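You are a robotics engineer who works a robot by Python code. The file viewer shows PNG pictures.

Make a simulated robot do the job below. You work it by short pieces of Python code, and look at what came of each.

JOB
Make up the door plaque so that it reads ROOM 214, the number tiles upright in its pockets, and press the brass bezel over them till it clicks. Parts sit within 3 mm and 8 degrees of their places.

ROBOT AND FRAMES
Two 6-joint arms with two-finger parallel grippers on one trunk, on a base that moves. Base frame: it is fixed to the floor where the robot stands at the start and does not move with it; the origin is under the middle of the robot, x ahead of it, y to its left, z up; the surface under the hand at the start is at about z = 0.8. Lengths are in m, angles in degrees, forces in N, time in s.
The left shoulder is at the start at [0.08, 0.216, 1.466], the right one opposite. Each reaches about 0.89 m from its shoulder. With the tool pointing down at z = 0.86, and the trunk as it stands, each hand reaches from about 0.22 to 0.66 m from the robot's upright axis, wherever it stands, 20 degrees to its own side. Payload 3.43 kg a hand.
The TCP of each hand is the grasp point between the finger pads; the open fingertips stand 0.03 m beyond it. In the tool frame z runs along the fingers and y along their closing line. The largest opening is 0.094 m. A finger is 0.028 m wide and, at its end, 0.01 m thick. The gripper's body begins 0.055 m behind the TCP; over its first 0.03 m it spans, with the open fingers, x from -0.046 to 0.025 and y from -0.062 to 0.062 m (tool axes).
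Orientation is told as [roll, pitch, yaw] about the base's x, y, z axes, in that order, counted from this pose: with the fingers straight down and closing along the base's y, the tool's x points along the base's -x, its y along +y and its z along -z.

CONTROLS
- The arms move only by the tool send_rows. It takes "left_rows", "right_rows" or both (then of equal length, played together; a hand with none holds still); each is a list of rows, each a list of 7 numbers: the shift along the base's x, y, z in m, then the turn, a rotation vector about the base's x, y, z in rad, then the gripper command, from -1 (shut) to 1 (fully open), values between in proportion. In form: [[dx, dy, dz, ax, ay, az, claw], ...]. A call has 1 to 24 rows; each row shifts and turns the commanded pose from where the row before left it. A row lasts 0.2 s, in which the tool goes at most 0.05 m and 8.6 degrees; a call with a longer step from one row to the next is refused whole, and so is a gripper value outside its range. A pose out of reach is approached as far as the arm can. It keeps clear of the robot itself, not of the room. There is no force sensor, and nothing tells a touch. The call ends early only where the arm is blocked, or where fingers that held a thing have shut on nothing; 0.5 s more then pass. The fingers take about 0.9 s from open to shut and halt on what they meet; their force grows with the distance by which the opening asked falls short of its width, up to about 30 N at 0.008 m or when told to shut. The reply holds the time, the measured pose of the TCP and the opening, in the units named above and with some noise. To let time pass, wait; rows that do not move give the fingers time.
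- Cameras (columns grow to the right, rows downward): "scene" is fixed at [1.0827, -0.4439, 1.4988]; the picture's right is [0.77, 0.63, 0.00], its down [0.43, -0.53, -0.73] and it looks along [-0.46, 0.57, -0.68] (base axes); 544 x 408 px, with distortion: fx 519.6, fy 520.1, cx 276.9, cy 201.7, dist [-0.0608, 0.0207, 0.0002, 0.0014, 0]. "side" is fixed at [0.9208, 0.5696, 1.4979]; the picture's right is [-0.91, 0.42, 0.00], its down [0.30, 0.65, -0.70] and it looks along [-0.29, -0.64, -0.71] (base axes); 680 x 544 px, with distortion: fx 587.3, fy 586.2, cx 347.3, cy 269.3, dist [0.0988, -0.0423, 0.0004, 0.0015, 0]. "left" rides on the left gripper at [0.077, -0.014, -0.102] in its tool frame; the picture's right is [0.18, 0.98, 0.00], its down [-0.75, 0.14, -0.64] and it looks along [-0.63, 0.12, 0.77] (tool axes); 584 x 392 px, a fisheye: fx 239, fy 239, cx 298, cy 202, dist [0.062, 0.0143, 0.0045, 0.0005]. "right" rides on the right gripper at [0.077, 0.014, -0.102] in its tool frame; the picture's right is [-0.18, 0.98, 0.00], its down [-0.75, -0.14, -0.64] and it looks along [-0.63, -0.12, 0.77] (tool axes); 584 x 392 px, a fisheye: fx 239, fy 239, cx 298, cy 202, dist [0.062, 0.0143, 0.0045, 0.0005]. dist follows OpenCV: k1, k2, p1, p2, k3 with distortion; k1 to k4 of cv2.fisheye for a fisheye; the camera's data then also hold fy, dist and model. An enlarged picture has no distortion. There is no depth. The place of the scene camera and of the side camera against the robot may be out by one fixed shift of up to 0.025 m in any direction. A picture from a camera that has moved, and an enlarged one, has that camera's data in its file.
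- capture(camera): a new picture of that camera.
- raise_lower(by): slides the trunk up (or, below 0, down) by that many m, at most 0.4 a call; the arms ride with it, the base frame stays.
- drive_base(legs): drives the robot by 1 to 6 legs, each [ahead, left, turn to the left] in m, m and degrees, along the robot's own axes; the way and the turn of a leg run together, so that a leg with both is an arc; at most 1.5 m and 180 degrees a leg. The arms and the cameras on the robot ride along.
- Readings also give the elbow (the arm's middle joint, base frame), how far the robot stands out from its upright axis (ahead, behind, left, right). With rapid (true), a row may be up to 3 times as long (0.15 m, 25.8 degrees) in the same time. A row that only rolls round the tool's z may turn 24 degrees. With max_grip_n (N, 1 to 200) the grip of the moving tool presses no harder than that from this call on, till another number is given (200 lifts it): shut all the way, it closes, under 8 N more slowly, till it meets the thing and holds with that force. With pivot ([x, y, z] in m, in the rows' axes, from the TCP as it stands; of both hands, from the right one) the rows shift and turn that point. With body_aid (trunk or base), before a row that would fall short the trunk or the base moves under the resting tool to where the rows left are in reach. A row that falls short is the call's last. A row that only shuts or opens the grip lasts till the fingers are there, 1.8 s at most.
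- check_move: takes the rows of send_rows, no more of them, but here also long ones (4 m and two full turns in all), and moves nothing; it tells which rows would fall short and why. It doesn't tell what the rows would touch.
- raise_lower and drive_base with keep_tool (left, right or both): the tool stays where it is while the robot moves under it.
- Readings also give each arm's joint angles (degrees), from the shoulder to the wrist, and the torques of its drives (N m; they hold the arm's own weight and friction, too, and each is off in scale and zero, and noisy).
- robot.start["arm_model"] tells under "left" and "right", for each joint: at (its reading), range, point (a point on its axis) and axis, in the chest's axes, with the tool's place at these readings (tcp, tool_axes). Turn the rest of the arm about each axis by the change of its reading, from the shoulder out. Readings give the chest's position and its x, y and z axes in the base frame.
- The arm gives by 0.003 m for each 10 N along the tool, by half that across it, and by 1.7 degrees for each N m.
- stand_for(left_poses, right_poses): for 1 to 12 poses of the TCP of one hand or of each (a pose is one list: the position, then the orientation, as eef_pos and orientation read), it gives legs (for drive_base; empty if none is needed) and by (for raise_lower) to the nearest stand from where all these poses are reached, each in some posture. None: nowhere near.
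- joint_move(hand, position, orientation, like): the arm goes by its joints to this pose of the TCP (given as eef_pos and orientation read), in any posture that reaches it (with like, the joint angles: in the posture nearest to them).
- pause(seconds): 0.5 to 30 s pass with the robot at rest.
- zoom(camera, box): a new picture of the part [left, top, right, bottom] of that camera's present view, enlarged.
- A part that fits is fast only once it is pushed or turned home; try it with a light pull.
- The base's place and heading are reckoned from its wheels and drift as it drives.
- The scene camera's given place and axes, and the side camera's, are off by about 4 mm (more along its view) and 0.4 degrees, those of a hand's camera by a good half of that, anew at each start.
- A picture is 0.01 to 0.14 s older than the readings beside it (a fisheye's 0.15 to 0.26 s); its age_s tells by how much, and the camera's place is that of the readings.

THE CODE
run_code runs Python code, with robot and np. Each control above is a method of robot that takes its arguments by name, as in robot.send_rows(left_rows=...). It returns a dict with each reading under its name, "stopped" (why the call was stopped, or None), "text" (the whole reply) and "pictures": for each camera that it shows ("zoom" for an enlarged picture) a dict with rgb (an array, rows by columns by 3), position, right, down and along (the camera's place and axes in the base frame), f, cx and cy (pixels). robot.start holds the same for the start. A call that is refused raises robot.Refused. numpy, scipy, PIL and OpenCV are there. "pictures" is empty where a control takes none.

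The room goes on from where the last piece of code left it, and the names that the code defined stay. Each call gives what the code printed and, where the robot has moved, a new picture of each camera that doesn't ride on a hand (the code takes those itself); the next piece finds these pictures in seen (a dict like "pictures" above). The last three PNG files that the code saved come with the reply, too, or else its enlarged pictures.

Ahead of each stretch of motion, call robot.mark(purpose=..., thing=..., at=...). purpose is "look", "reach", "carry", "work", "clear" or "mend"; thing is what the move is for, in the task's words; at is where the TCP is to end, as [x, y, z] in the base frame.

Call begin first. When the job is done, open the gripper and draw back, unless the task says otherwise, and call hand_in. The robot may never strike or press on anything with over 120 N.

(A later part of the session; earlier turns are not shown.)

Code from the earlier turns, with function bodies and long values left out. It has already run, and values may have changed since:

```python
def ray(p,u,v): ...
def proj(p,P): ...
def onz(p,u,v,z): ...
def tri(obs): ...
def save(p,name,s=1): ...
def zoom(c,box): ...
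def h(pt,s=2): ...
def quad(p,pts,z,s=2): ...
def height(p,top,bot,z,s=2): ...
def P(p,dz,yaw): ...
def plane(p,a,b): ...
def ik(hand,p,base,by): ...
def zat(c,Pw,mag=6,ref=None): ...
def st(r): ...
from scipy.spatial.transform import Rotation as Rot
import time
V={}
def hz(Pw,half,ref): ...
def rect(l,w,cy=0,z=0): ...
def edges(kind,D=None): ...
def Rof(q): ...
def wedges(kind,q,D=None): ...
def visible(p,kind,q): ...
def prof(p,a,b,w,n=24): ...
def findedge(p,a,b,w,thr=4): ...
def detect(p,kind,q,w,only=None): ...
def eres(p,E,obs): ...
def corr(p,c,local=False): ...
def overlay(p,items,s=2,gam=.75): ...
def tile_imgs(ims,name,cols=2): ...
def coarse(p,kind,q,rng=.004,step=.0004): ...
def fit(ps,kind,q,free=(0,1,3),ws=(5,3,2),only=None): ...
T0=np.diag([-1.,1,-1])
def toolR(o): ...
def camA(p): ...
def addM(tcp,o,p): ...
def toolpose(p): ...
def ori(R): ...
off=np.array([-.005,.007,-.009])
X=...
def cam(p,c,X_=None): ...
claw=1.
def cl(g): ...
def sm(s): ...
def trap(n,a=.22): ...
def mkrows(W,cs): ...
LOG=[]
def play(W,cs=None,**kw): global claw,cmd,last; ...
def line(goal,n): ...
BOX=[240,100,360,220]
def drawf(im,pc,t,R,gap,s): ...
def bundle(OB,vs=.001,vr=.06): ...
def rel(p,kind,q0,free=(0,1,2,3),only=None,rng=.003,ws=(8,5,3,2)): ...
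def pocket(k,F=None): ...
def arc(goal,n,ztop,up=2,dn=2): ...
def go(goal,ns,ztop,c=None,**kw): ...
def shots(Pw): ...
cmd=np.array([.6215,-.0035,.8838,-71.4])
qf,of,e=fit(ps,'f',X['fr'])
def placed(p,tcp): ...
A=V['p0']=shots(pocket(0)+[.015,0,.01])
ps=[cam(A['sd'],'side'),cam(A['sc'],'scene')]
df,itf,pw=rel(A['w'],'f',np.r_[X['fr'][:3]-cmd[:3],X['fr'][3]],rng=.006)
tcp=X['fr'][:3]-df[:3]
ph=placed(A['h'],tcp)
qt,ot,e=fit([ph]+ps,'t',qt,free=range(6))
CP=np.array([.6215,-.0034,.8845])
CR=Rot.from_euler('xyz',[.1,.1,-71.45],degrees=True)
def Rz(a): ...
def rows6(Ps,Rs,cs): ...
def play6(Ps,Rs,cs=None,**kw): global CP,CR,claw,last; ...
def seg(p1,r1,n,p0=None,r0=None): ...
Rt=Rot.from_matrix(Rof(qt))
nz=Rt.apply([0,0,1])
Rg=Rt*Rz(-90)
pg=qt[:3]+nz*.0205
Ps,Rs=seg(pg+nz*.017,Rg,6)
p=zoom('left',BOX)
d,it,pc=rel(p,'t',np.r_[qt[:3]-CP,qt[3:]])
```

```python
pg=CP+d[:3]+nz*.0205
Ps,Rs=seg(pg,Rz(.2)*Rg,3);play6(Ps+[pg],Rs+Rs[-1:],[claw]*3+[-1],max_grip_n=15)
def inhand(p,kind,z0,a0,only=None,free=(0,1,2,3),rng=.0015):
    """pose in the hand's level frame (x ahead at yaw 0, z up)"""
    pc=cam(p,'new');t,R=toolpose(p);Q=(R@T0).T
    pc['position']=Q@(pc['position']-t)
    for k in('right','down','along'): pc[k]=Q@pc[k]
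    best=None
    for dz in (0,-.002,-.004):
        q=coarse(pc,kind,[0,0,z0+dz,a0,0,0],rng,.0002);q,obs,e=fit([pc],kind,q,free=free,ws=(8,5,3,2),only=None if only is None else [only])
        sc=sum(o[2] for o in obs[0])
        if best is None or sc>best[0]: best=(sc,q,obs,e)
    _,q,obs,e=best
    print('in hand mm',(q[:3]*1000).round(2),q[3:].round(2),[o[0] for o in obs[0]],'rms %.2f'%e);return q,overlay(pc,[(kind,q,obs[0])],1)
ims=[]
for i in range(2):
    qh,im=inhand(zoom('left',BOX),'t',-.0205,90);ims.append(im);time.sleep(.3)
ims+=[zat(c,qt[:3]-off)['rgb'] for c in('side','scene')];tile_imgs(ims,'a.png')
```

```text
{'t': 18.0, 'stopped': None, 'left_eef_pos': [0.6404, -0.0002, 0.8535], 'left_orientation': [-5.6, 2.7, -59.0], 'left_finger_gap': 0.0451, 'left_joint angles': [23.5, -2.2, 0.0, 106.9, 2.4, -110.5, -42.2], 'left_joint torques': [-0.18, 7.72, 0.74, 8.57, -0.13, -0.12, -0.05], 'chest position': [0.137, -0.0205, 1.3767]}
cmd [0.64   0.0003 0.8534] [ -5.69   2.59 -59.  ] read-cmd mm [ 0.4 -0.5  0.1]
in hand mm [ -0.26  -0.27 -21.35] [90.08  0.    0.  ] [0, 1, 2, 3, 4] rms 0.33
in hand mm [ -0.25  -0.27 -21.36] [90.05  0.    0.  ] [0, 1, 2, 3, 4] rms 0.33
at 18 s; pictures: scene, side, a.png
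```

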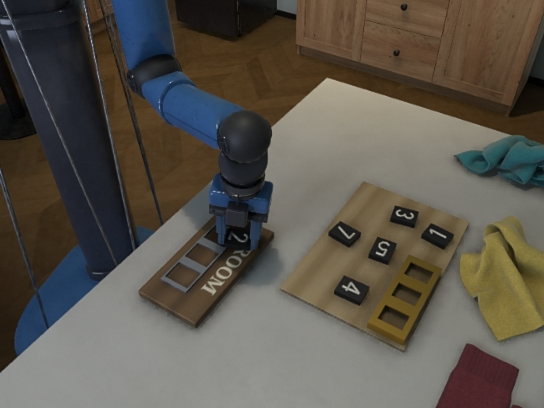

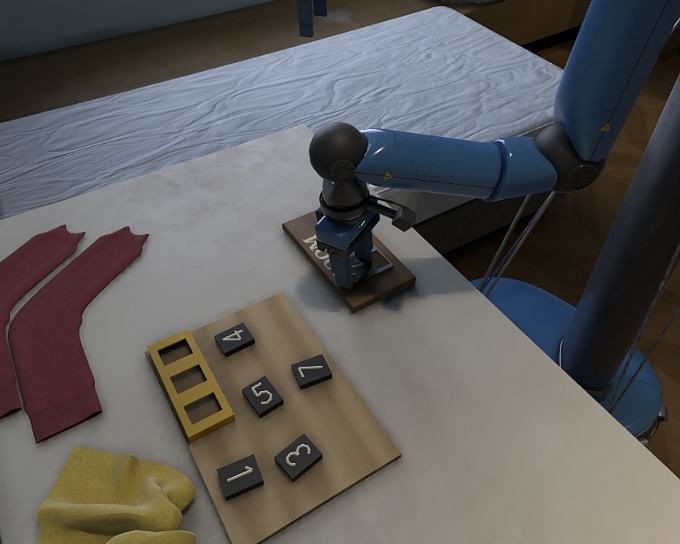

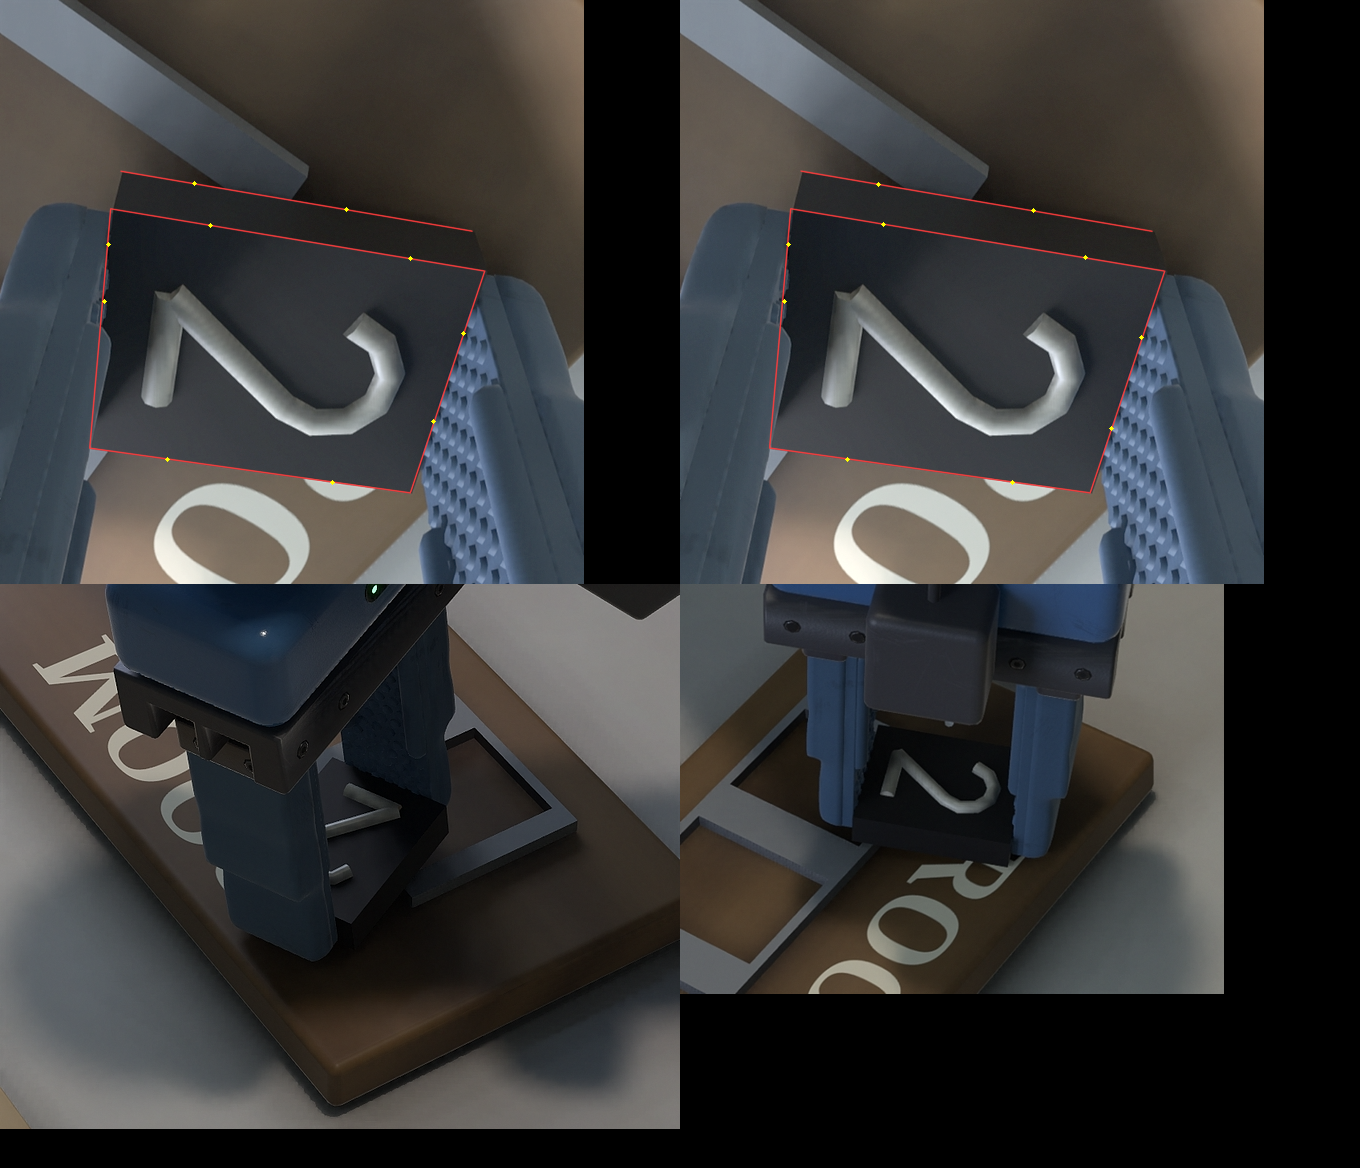

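```python
g=pocket(0)+[.0005,0,.0334+.005];robot.mark(purpose='mend',thing='number tile 2',at=(g-[0,0,.008]).tolist())
p1=CP+[0,0,.005];Ps,Rs=seg(g,Rz(X['fr'][3]-90),5,p1)
for a,b in zip(Ps,[.004,.005,.004,.002,0]): a[2]+=b
play6([p1]+Ps,[CR]+Rs)
ims=[]
for i in range(2):
    qh,im=inhand(zoom('left',BOX),'t',-.0213,90);ims.append(im)
A=shots(pocket(0))
d,it,pc=rel(A['h'],'t',np.r_[CR.apply(qh[:3]),7.3,0,0],rng=.001)
df,itf,pw=rel(A['w'],'f',np.r_[X['fr'][:3]-CP,X['fr'][3]])
print('pocket - tile',(pocket(0,df)-d[:3])*1000,df[3]-d[3])
save(overlay(pw,[it[:2],itf]),'b.png');tile_imgs(ims+[A['sd']['rgb'],A['sc']['rgb']],'c.png')
```

```text
{'t': 19.7, 'stopped': None, 'left_eef_pos': [0.6014, -0.0123, 0.8583], 'left_orientation': [-0.1, 0.1, -82.8], 'left_finger_gap': 0.0451, 'left_joint angles': [17.7, -10.3, 0.0, 116.2, 0.1, -105.9, -61.0], 'left_joint torques': [-0.39, 5.51, 1.14, 9.4, -0.24, -0.1, 0.0], 'chest position': [0.1371, -0.0205, 1.3766]}
cmd [ 0.6026 -0.011   0.8601] [  0.     0.   -82.72] read-cmd mm [-1.2 -1.3 -1.8]
in hand mm [ -0.48   0.42 -20.94] [90.1  0.   0. ] [0, 1, 2, 3, 4] rms 0.15
in hand mm [ -0.44   0.47 -21.02] [90.08  0.    0.  ] [0, 2, 3, 4] rms 0.11
t rel mm [  0.13   0.63 -20.63] ang [7.46 0.   0.  ] edges [0, 1, 2, 3, 4] rms 0.44 tool [ 0.6035 -0.0131  0.8586] [  0.01  -0.1  -82.68]
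f rel mm [  6.16 -52.15 -37.47] ang [7.14] edges [0, 3, 4, 8, 9, 12, 13, 14, 15, 16] rms 0.29 tool [ 0.6035 -0.0131  0.8586] [  0.01  -0.1  -82.68]
pocket - tile [ -0.4308  -1.2673 -16.8401] -0.31511729149096546
at 20 s; pictures: scene, side, b.png, c.png
```

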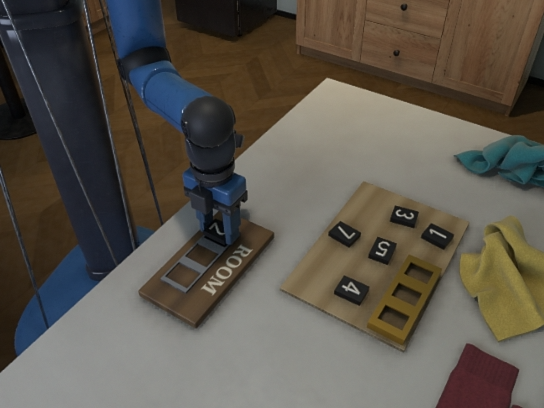

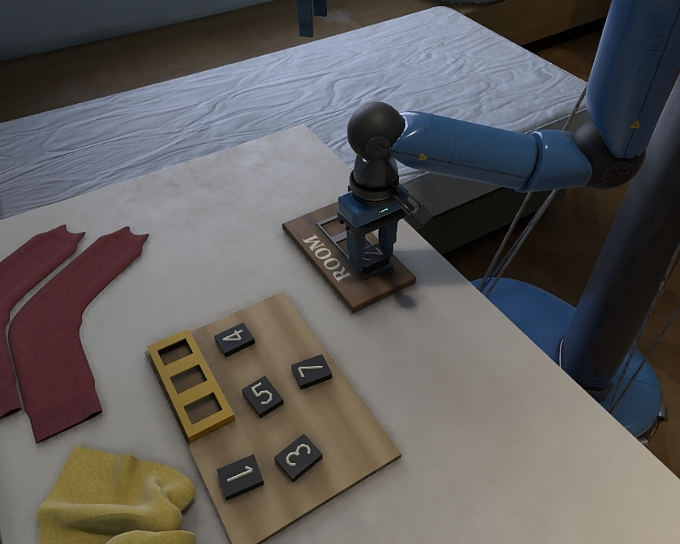

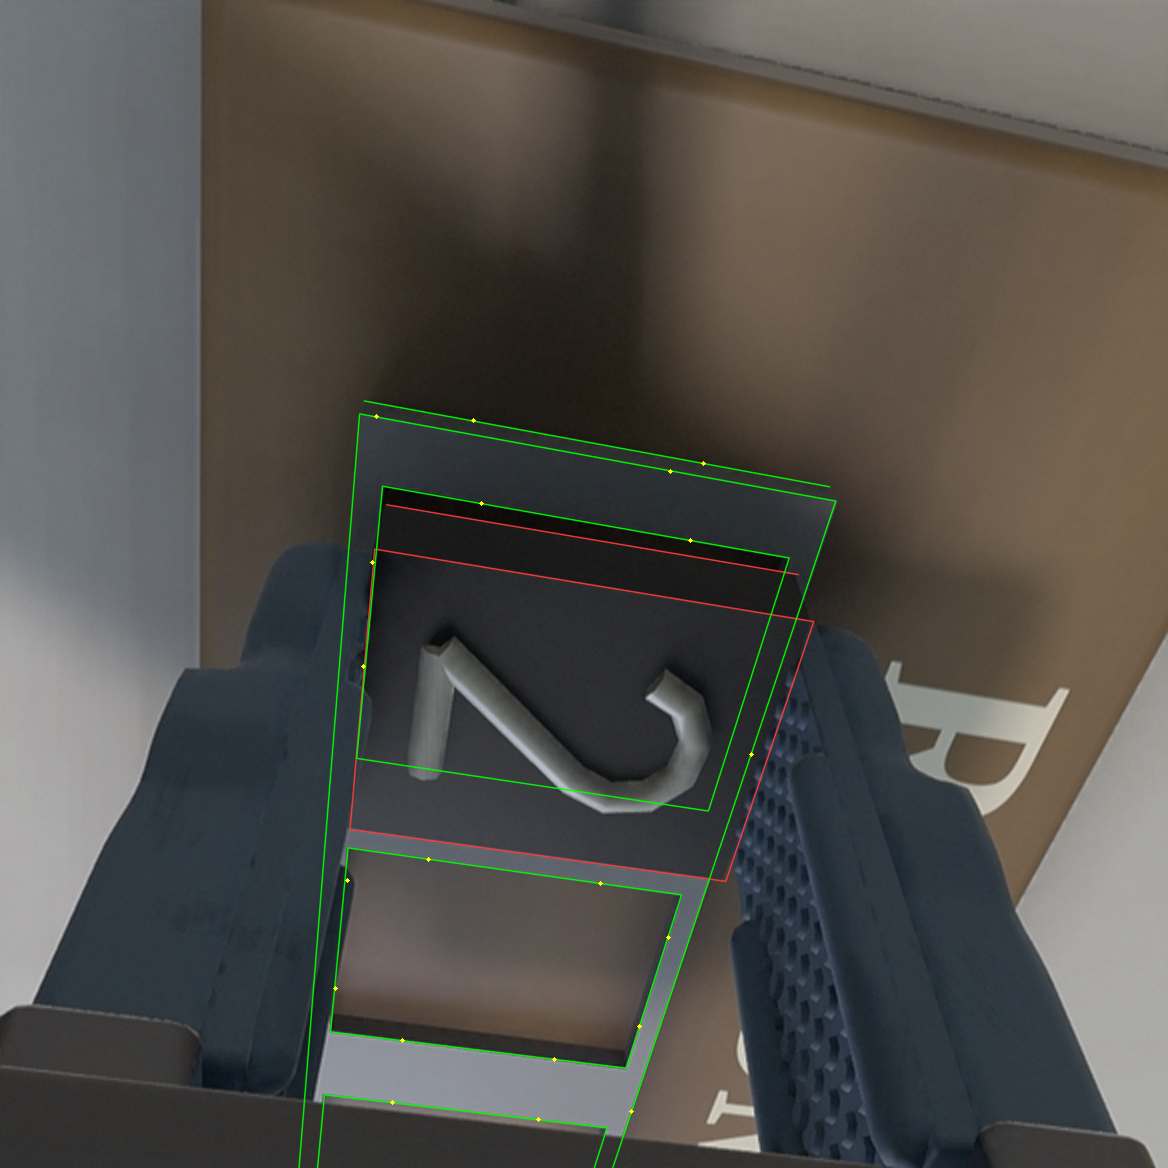

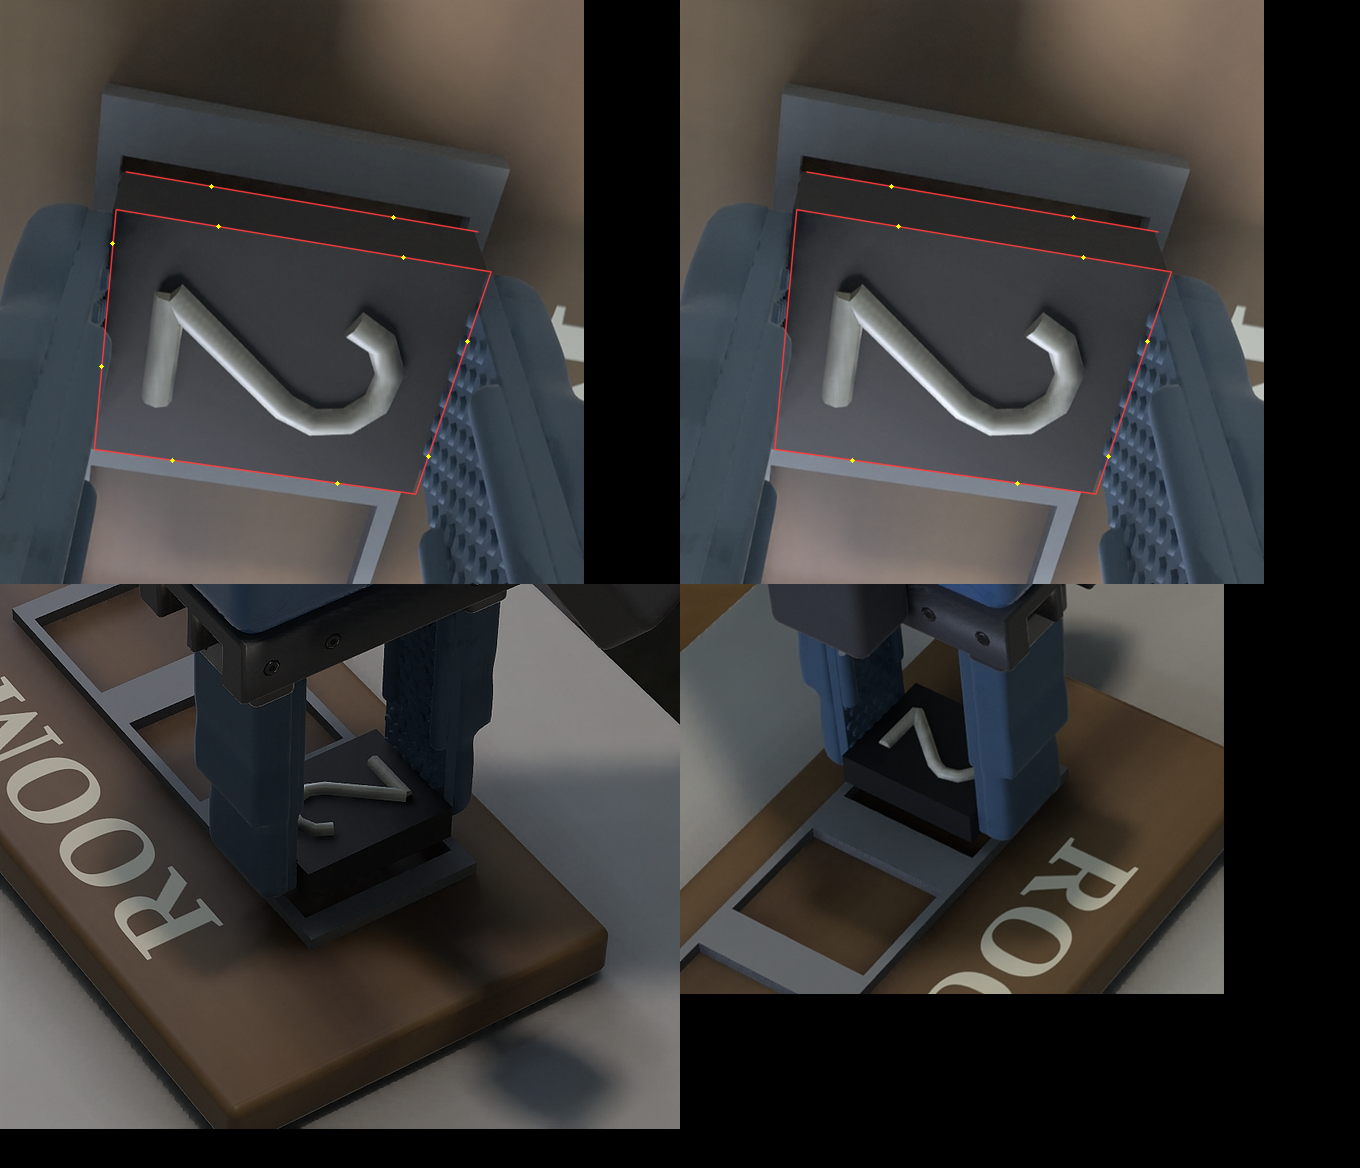

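```python
def align(A,k,a0,fonly=None,z0=-.0213):
    df,itf,pw=rel(A['w'],'f',np.r_[X['fr'][:3]-CP,X['fr'][3]],only=fonly)
    tcp=X['fr'][:3]-df[:3];hs=[placed(A[n],tcp) for n in 'hw']
    F,oF,e=fit(hs,'f',np.r_[X['fr'][:3],df[3]],free=(0,1,2,3),ws=(3,2),only=[fonly,fonly]);print('frame in hand views',F,e)
    sh=pocket(k)-pocket(k,F);tcp=tcp+sh;hs=[placed(A[n],tcp) for n in 'hw'];F[:3]+=sh
    ps=[cam(A['sd'],'side'),cam(A['sc'],'scene')]
    F2,oF2,e=fit(ps,'f',X['fr'],ws=(2,2));print('frame moved',(F2-X['fr'])*[1e3,1e3,1e3,1],e)
    q0=np.r_[tcp+[0,0,z0],a0];q1,o1,e=fit(ps,'t',q0,free=(0,1,2,3),ws=(5,3,2));print('fixed cams: pocket-tile',(pocket(k)-q1[:3])*1000,X['fr'][3]-q1[3],e)
    q2,o2,e=fit(hs[:1]+ps,'t',q1,free=(0,1,2,3),ws=(6,3,2),only=[[0,2,4,6],None,None]);print('all: pocket-tile',(pocket(k)-q2[:3])*1000,F[3]-q2[3],e)
    print('tcp',tcp,'tcp-cmd',(tcp-CP)*1000,'tile-tcp',(q2[:3]-tcp)*1000,'pocket-tcp',(pocket(k)-tcp)*1000)
    save(overlay(hs[0],[('t',q2,o2[0]),('f',F,oF[0])],gam=.55),'a.png')
    tile_imgs([overlay(p,[('t',q2,o)],3,.55)[int(p['rgb'].shape[0]*1.5)-450:int(p['rgb'].shape[0]*1.5)+350,int(p['rgb'].shape[1]*1.5)-400:int(p['rgb'].shape[1]*1.5)+400] for p,o in zip(ps,o2[1:])],'b.png')
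    return pocket(k)-q2[:3],F[3]-q2[3],tcp
dl,dy,tcp=align(A,0,7.3,[0,1,3,4,8,12,13,14,15,16])
```

```text
f rel mm [  6.22 -52.19 -37.55] ang [7.] edges [0, 3, 4, 8, 12, 13, 14, 15, 16] rms 0.13 tool [ 0.6035 -0.0131  0.8586] [  0.01  -0.1  -82.68]
frame in hand views [ 0.6087 -0.0626  0.8217  7.007 ] 0.13124193889729516
frame moved [0.0613 0.0624 0.     0.0353] 0.2825856985463173
fixed cams: pocket-tile [  0.0347  -0.5448 -16.1467] -0.07840374413654505 0.22680009289801703
all: pocket-tile [  0.1486  -0.717  -16.0301] -0.4587414778506247 0.49546256080772283
tcp [ 0.6022 -0.0103  0.8593] tcp-cmd [-0.3977  0.683  -0.8423] tile-tcp [ -0.2509   0.034  -21.5276] pocket-tcp [ -0.1023  -0.683  -37.5577]
at 20 s; pictures: a.png, b.png
```

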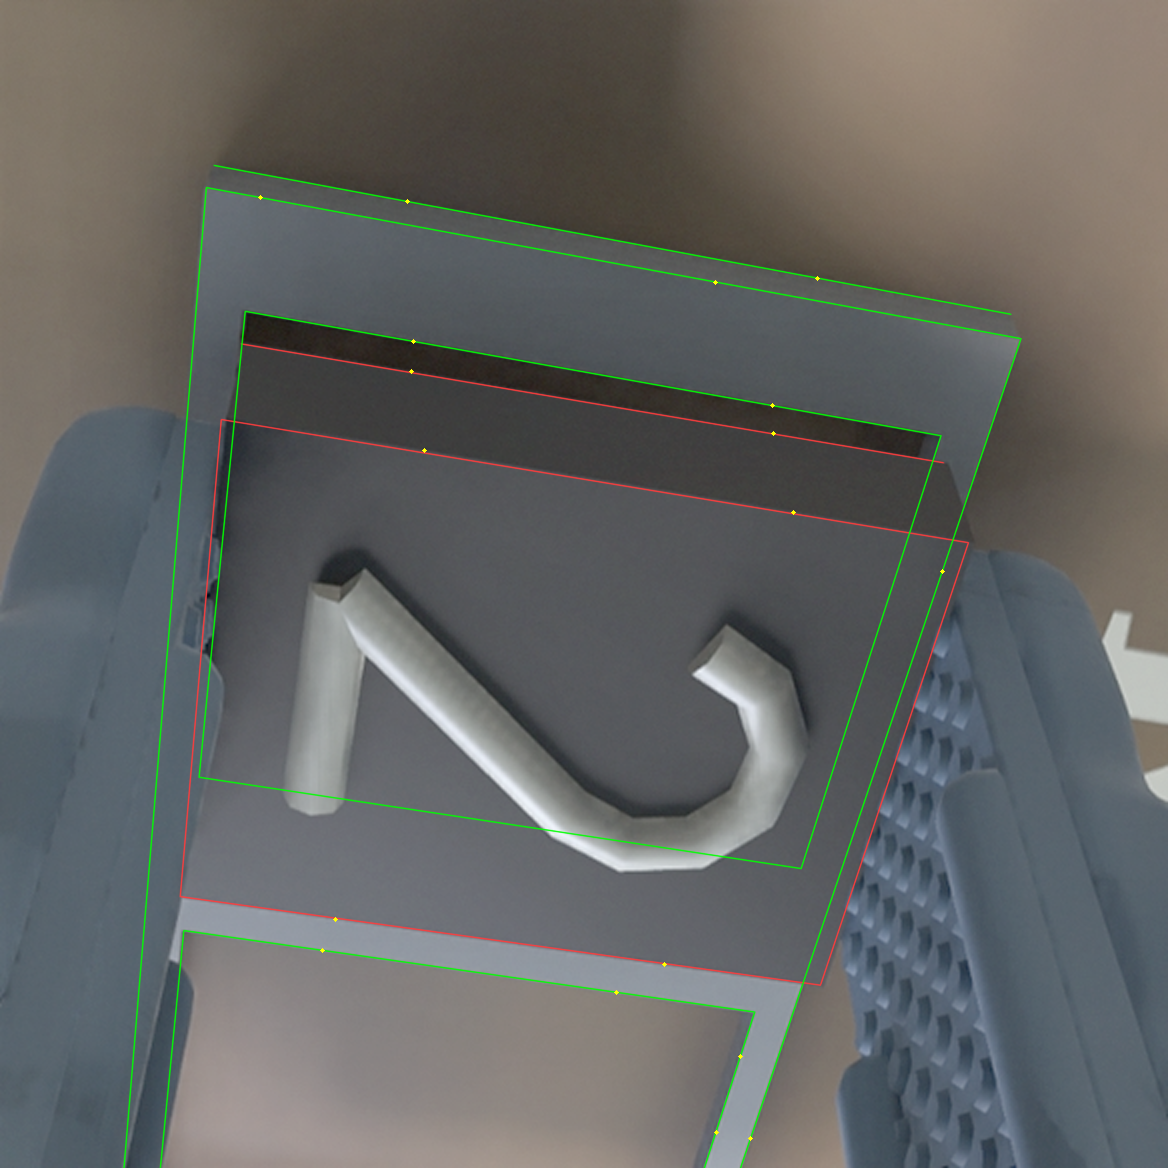

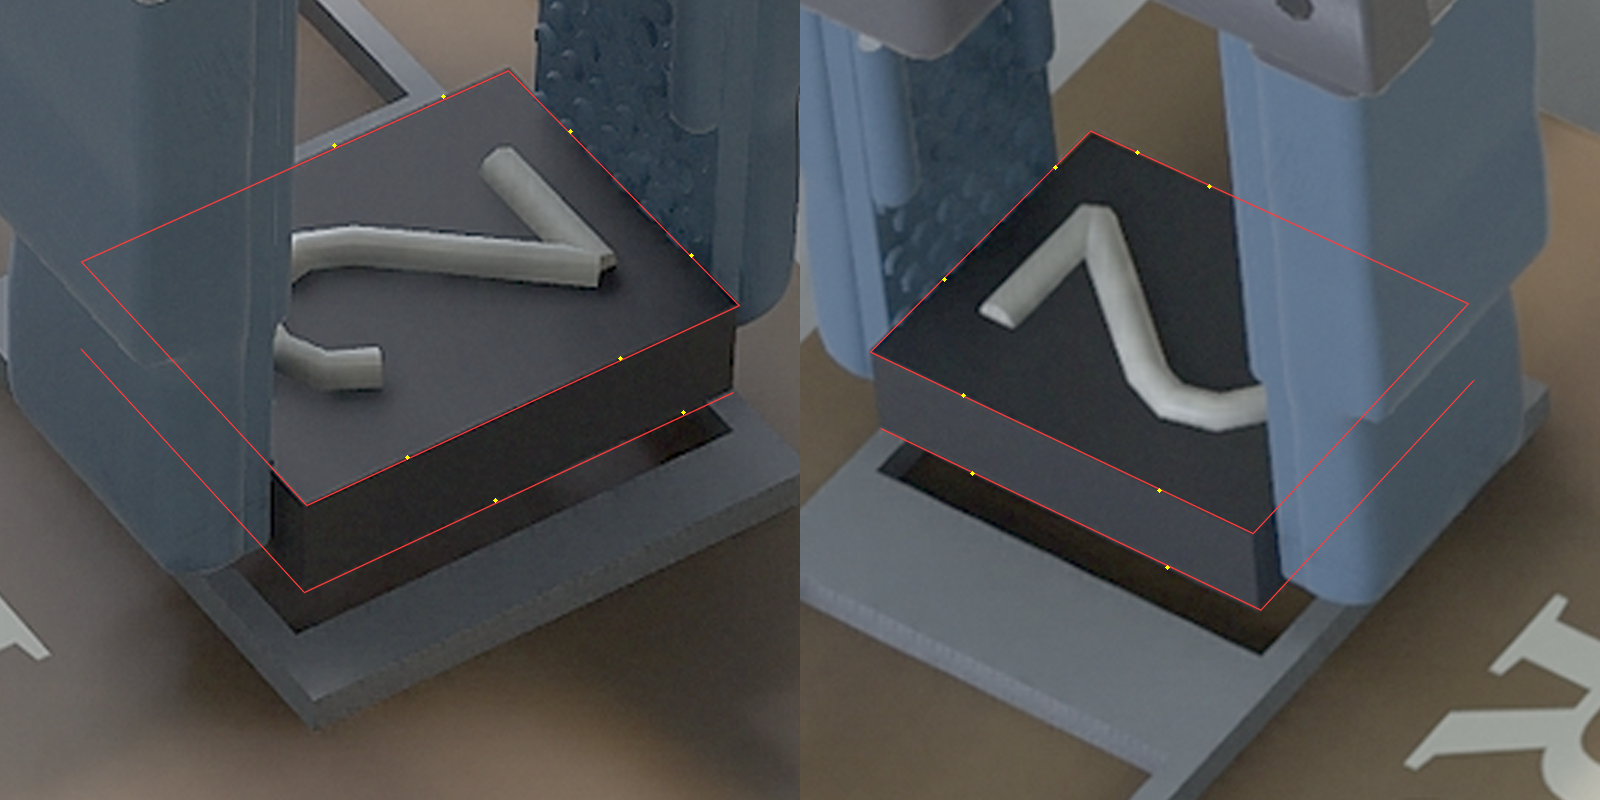

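```python
g=CP+[.00005,-.00062,-.0072];robot.mark(purpose='carry',thing='number tile 2',at=g.tolist())
R1=Rz(-.3)*CR;play6([g+[0,0,.005],g+[0,0,.002],g],[R1]*3)
A=shots(pocket(0));dl,dy,tcp=align(A,0,7.3,[0,1,3,4,12,13,14,15,16])
```

```text
{'t': 20.7, 'stopped': None, 'left_eef_pos': [0.6027, -0.0123, 0.8527], 'left_orientation': [0.0, -0.1, -83.2], 'left_finger_gap': 0.0451, 'left_joint angles': [17.7, -10.3, 0.0, 115.0, 0.1, -104.8, -61.4], 'left_joint torques': [0.12, 5.29, 1.12, 9.02, -0.17, 0.29, -0.06], 'chest position': [0.137, -0.0206, 1.3766]}
cmd [ 0.6027 -0.0116  0.8529] [  0.     0.   -83.02] read-cmd mm [ 0.  -0.7 -0.2]
f rel mm [  5.92 -50.86 -30.68] ang [7.29] edges [0, 3, 4, 12, 13, 14, 15] rms 0.20 tool [ 0.6033 -0.0132  0.852 ] [ -0.13  -0.07 -83.2 ]
frame in hand views [ 0.6087 -0.0626  0.8217  7.2774] 0.1699703658947524
frame moved [ 0.0816  0.0579  0.     -0.0722] 0.2918684956867976
fixed cams: pocket-tile [-0.6292  0.1281 -9.7156] 0.08544840418982869 0.48614979303485767
all: pocket-tile [-0.5771  0.0925 -9.7764] 0.25357795689532736 0.5665449960072763
tcp [ 0.6027 -0.0116  0.8525] tcp-cmd [ 0.0808  0.0261 -0.4744] tile-tcp [ -0.0537   0.5014 -20.9491] pocket-tcp [ -0.6308   0.5939 -30.7256]
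at 21 s; pictures: scene, side, a.png, b.png
```

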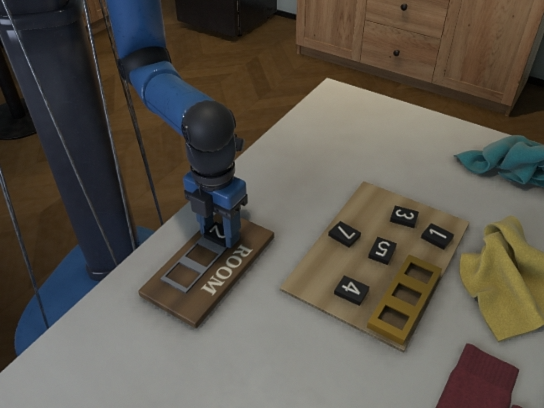

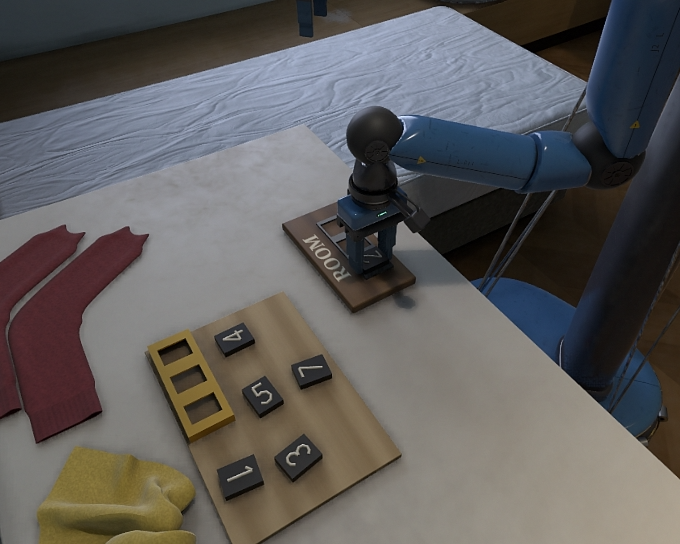

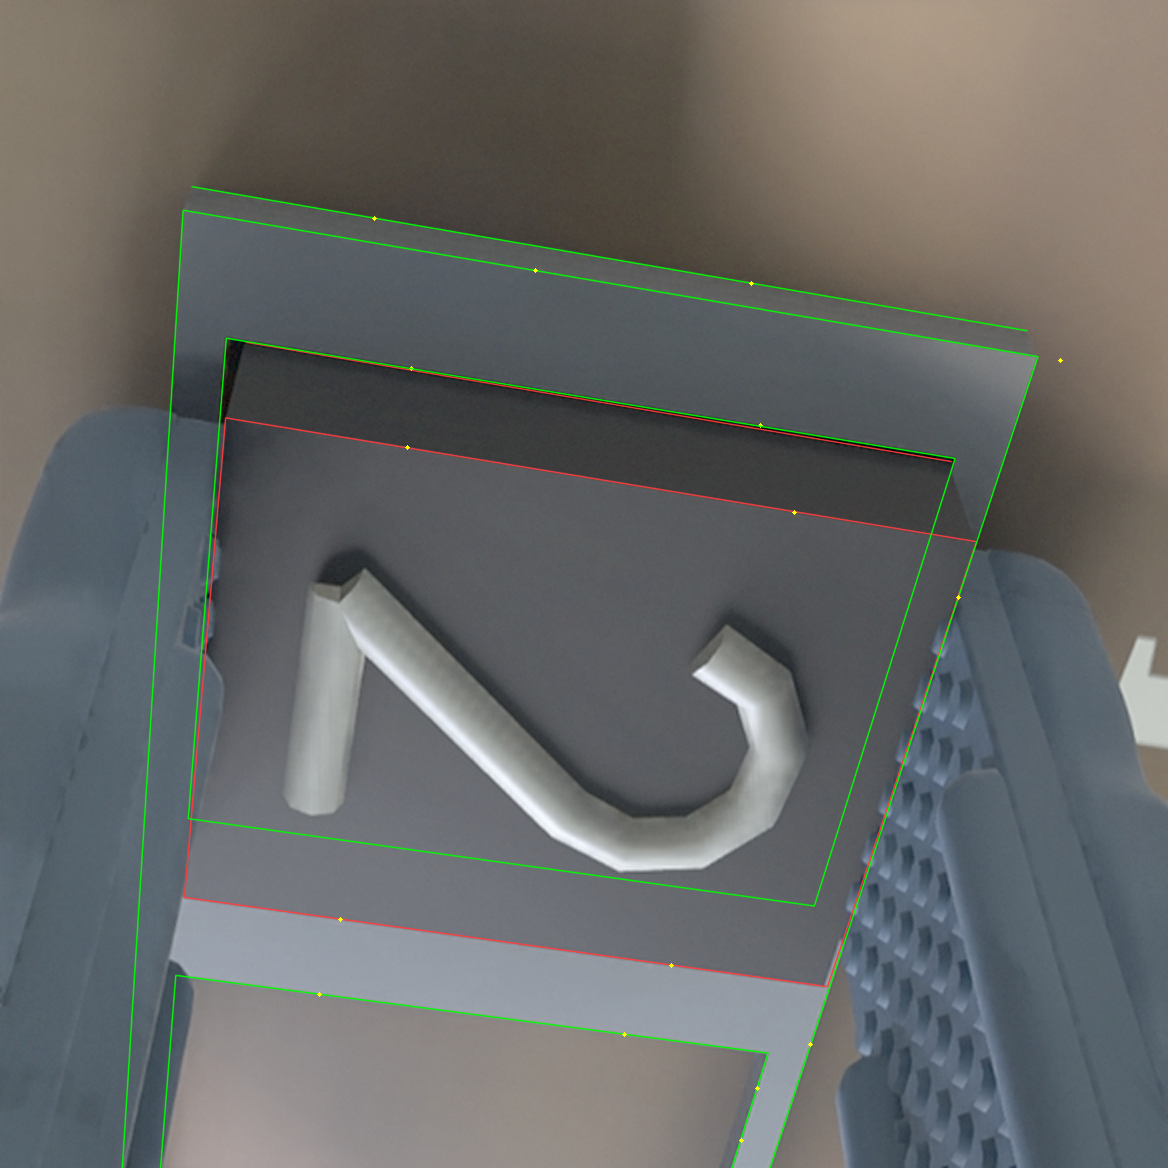

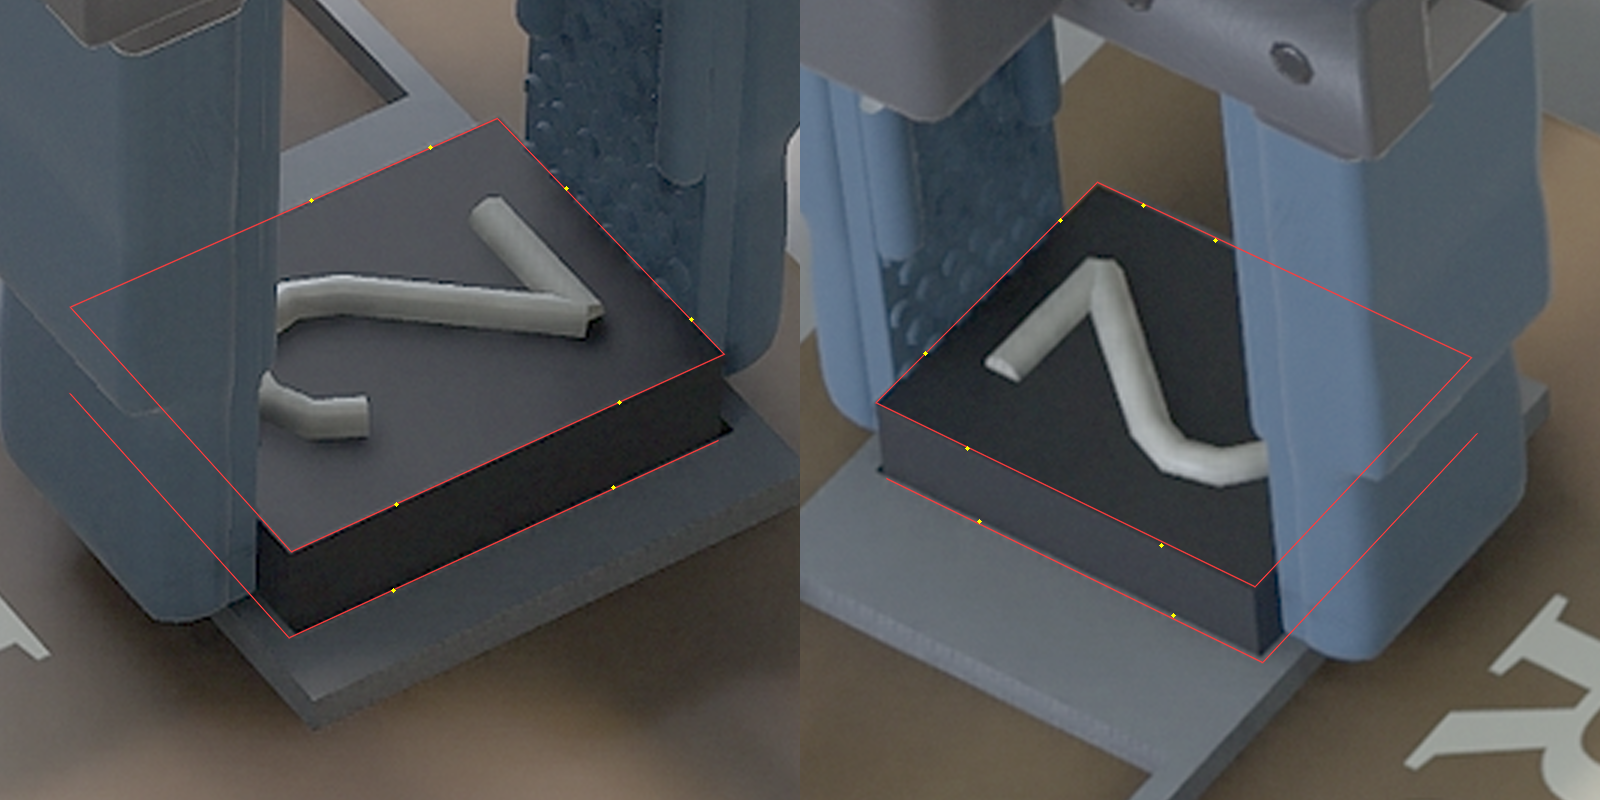

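```python
robot.mark(purpose='clear',thing='number tile 2',at=(CP+[0,0,.02]).tolist())
play6([CP],[CR],cl(.056))
def seated(k,kind='t',z=.008):
    ps=[cam(zat(c,pocket(k)-off),c) for c in('side','scene')]
    q,o,e=fit(ps,'t',np.r_[pocket(k)+[0,0,z],X['fr'][3],0,0],free=range(6),ws=(5,3,2),only=[[0,1,2,3]]*2)
    print('tile-pocket mm',((q[:3]-pocket(k))*1000).round(2),q[3:].round(2),'rms %.2f'%e)
    return q,[overlay(p,[('t',q,a)],1) for p,a in zip(ps,o)]
q,ims=seated(0);tile_imgs(ims+[zoom('left',BOX)['rgb']],'a.png')
```

```text
{'t': 21.4, 'stopped': None, 'left_eef_pos': [0.6028, -0.0125, 0.8522], 'left_orientation': [0.0, -0.1, -83.2], 'left_finger_gap': 0.0563, 'left_joint angles': [17.6, -10.3, 0.0, 114.9, 0.1, -104.7, -61.4], 'left_joint torques': [0.69, 5.39, 1.05, 9.48, -0.2, 0.0, -0.05], 'chest position': [0.1371, -0.0206, 1.3766]}
cmd [ 0.6027 -0.0116  0.8529] [  0.     0.   -83.02] read-cmd mm [ 0.1 -0.9 -0.7]
tile-pocket mm [ 0.22 -0.31  7.83] [ 6.83 -0.05  0.66] rms 0.44
at 21 s; pictures: scene, side, a.png
```

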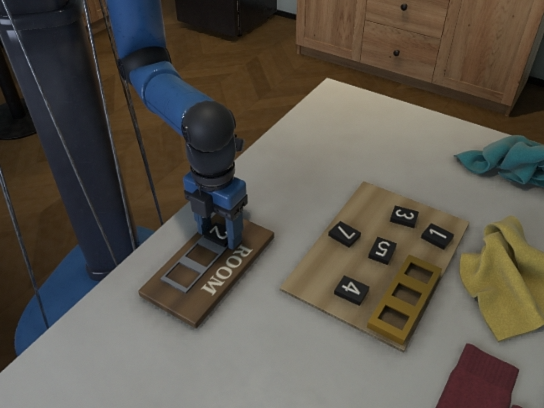

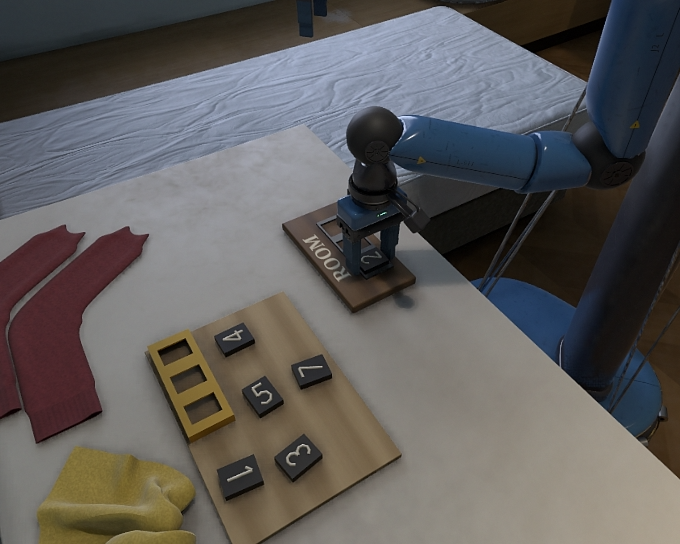

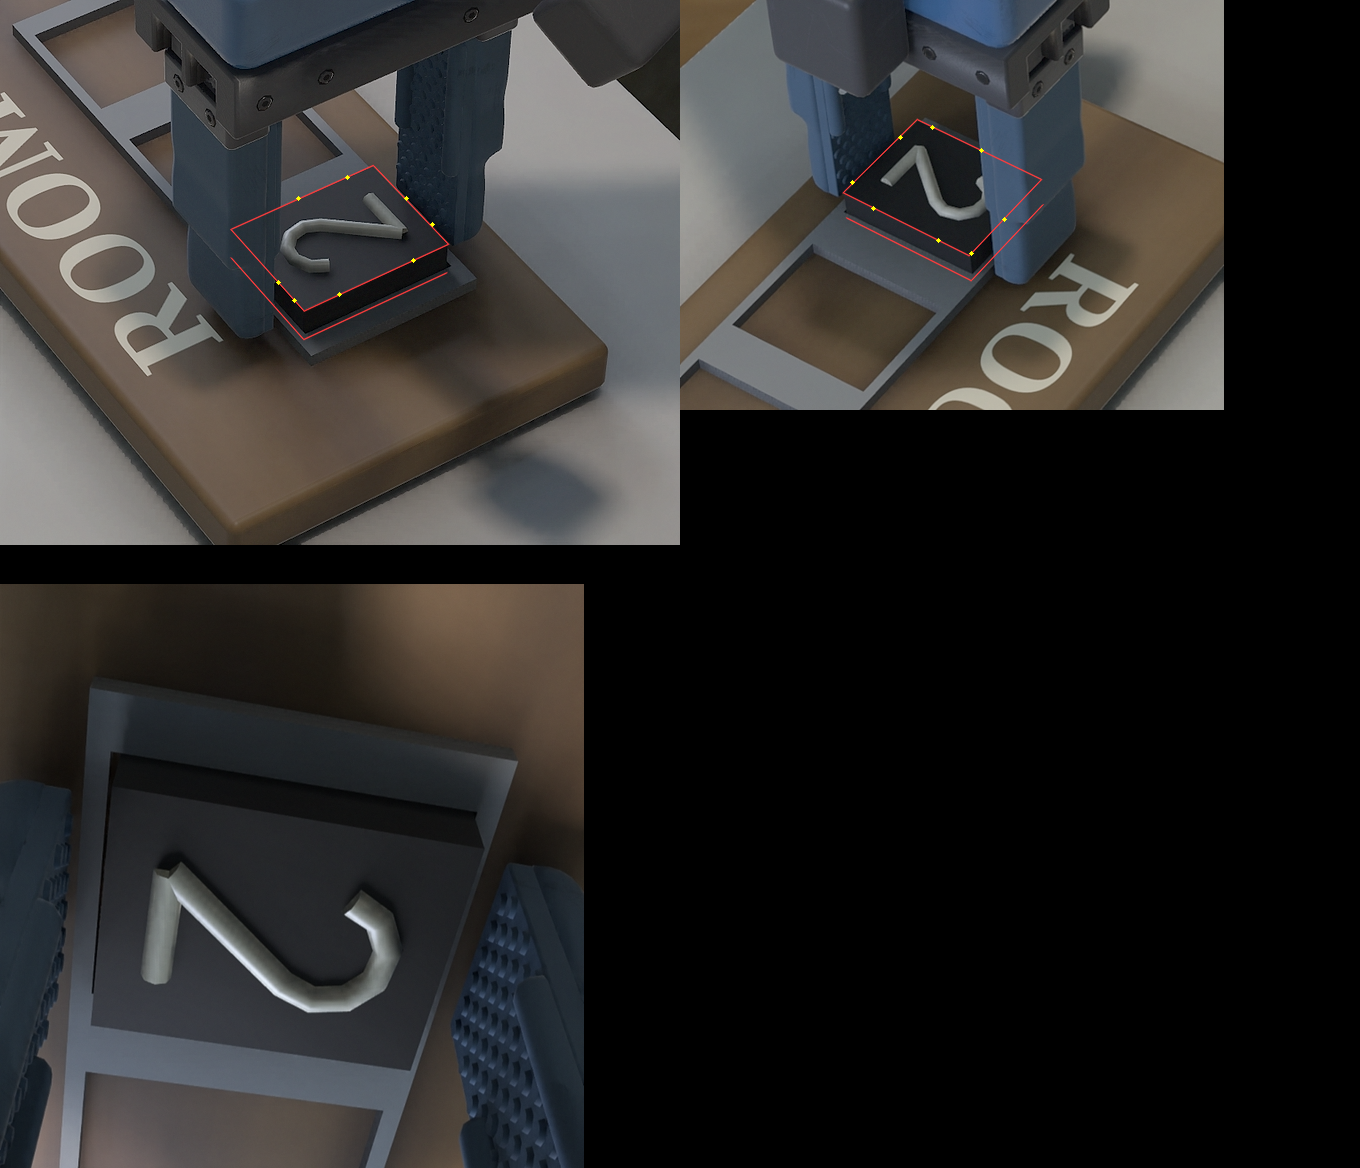

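```python
def arc6(goal,dyaw,n,ztop,up=2,dn=2):
    goal=np.array(goal,float);s=np.r_[0,trap(n-2,.22),1];W=CP+s[:,None]*(goal-CP);i=np.arange(1,n+1)
    W[:,2]=CP[2]+(ztop-CP[2])*np.sin(np.pi/2*np.clip(i/(up+1),0,1))+(goal[2]-ztop)*sm((i-(n-dn-2))/(dn+2))
    return list(W),[Rz(a*dyaw)*CR for a in s]
def yaw(): return CR.as_euler('xyz',degrees=True)[2]
g=X['t1'][:3]+[0,0,.03+.011]
Ps,Rs=arc6(g,X['t1'][3]-270+.1-yaw(),14,.888);print(np.linalg.norm(np.diff(Ps,axis=0),axis=1).max())
robot.mark(purpose='reach',thing='number tile 1',at=(X['t1'][:3]+[0,0,.0205]).tolist())
play6(Ps,Rs);time.sleep(.3)
p=zoom('left',BOX);d,it,pc=rel(p,'t',np.r_[X['t1'][:3]-CP,X['t1'][3]])
tile_imgs([overlay(pc,[it],1),zat('side',X['t1'][:3]-off)['rgb']],'a.png')
```

```text
0.04133875793403685
{'t': 24.6, 'stopped': None, 'left_eef_pos': [0.9004, 0.2391, 0.8588], 'left_orientation': [0.0, 0.0, -90.5], 'left_finger_gap': 0.0563, 'left_joint angles': [53.7, 42.1, 0.0, 42.4, 0.0, -84.5, -104.7], 'left_joint torques': [0.7, 16.26, 0.68, 9.91, -0.23, -0.1, -0.06], 'chest position': [0.1371, -0.0206, 1.3767]}
cmd [0.9004 0.2387 0.8606] [  0.     0.   -90.44] read-cmd mm [ 0.   0.4 -1.8]
t rel mm [  1.03  -0.71 -39.59] ang [179.43] edges [0, 1, 2, 3, 6] rms 0.08 tool [0.9011 0.2381 0.8591] [  0.02  -0.07 -90.38]
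at 25 s; pictures: scene, side, a.png
```

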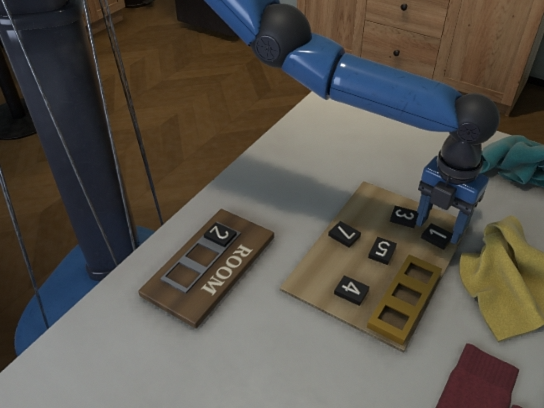

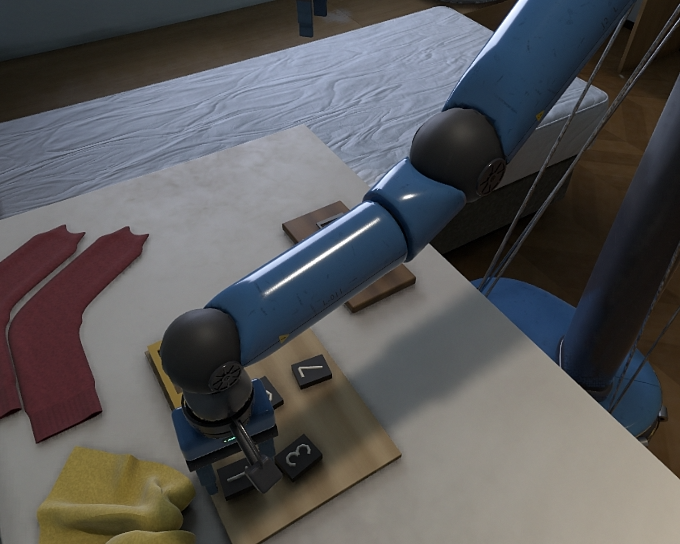

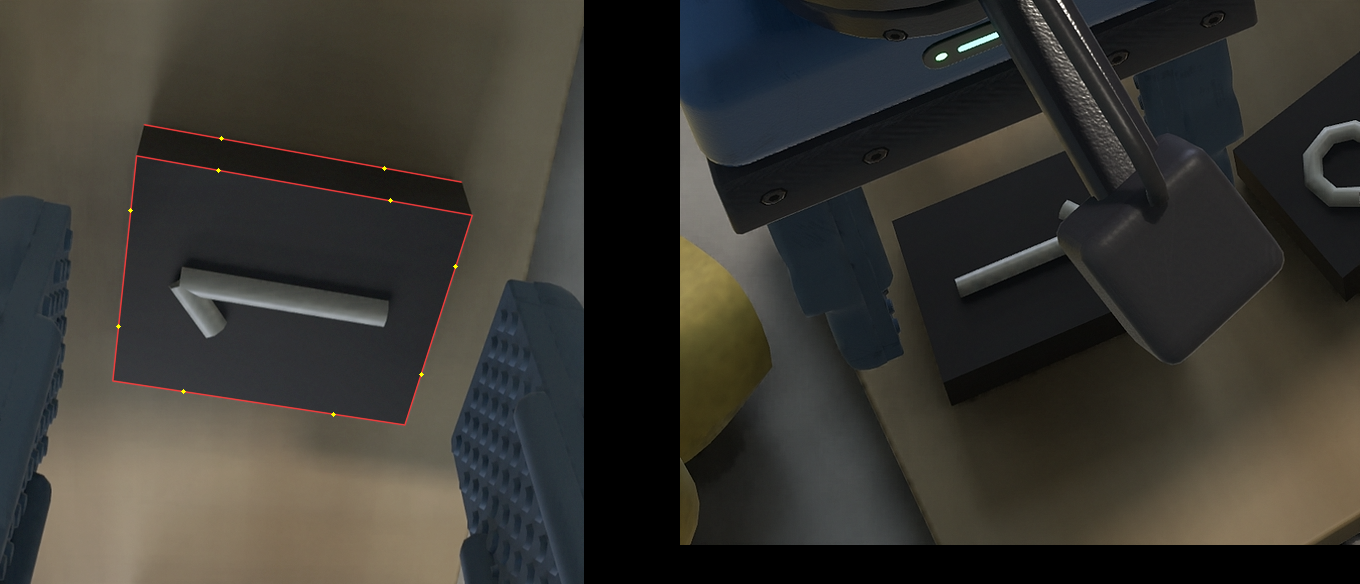

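```python
pg=CP+d[:3]+[0,0,.0198]
Ps,Rs=seg(pg,Rz(-.15)*CR,3);play6(Ps+[pg],Rs+Rs[-1:],[claw]*3+[-1],max_grip_n=200)
g1=zoom('left',BOX);qh,im=inhand(g1,'t',-.02,90);tile_imgs([im,zat('scene',X['t1'][:3]-off)['rgb']],'a.png')
g=pocket(1)+[0,0,-qh[2]+.012+.0055]
tot=X['fr'][3]+90-.15-yaw();w=np.r_[.5,5.5,[8.55]*20,7.5,3.5];w*=tot/w.sum();print(tot,w.max())
Ps,_=arc6(g,0,23,.878);Ps=Ps+[g.copy()]
for P_,dz in zip(Ps[-5:],[1,.9,.65,.3,0]): P_[2]=g[2]+dz*(.878-g[2])
Rs=[Rz(a)*CR for a in np.cumsum(w)]
print(robot.check_move(left_rows=rows6(Ps,Rs,[-1]*24))['text']);print(np.array(Ps)[[0,1,2,3,-5,-4,-3,-2,-1]])
```

```text
{'t': 26.7, 'stopped': None, 'left_eef_pos': [0.9027, 0.2375, 0.8403], 'left_orientation': [-0.1, -0.1, -90.7], 'left_finger_gap': 0.0448, 'left_joint angles': [53.5, 44.3, 0.0, 34.7, 0.0, -79.0, -104.8], 'left_joint torques': [-0.05, 16.62, 1.08, 9.35, -0.24, -0.07, -0.03], 'chest position': [0.1371, -0.0205, 1.3766]}
cmd [0.9014 0.238  0.8408] [  0.     0.   -90.59] read-cmd mm [ 1.3 -0.5 -0.5]
in hand mm [ -1.07  -0.04 -20.57] [89.97  0.    0.  ] [0, 1, 2, 3, 4] rms 0.08
187.721188931563 8.53732002853651
every row is in reach
[[ 0.9014  0.238   0.8594]
 [ 0.8995  0.236   0.873 ]
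 [ 0.8937  0.23    0.878 ]
 [ 0.884   0.2201  0.878 ]
 [ 0.6164 -0.0546  0.878 ]
 [ 0.6106 -0.0605  0.8762]
 [ 0.6087 -0.0625  0.8716]
 [ 0.6087 -0.0625  0.8653]
 [ 0.6087 -0.0625  0.8598]]
at 27 s; pictures: scene, side, a.png
```

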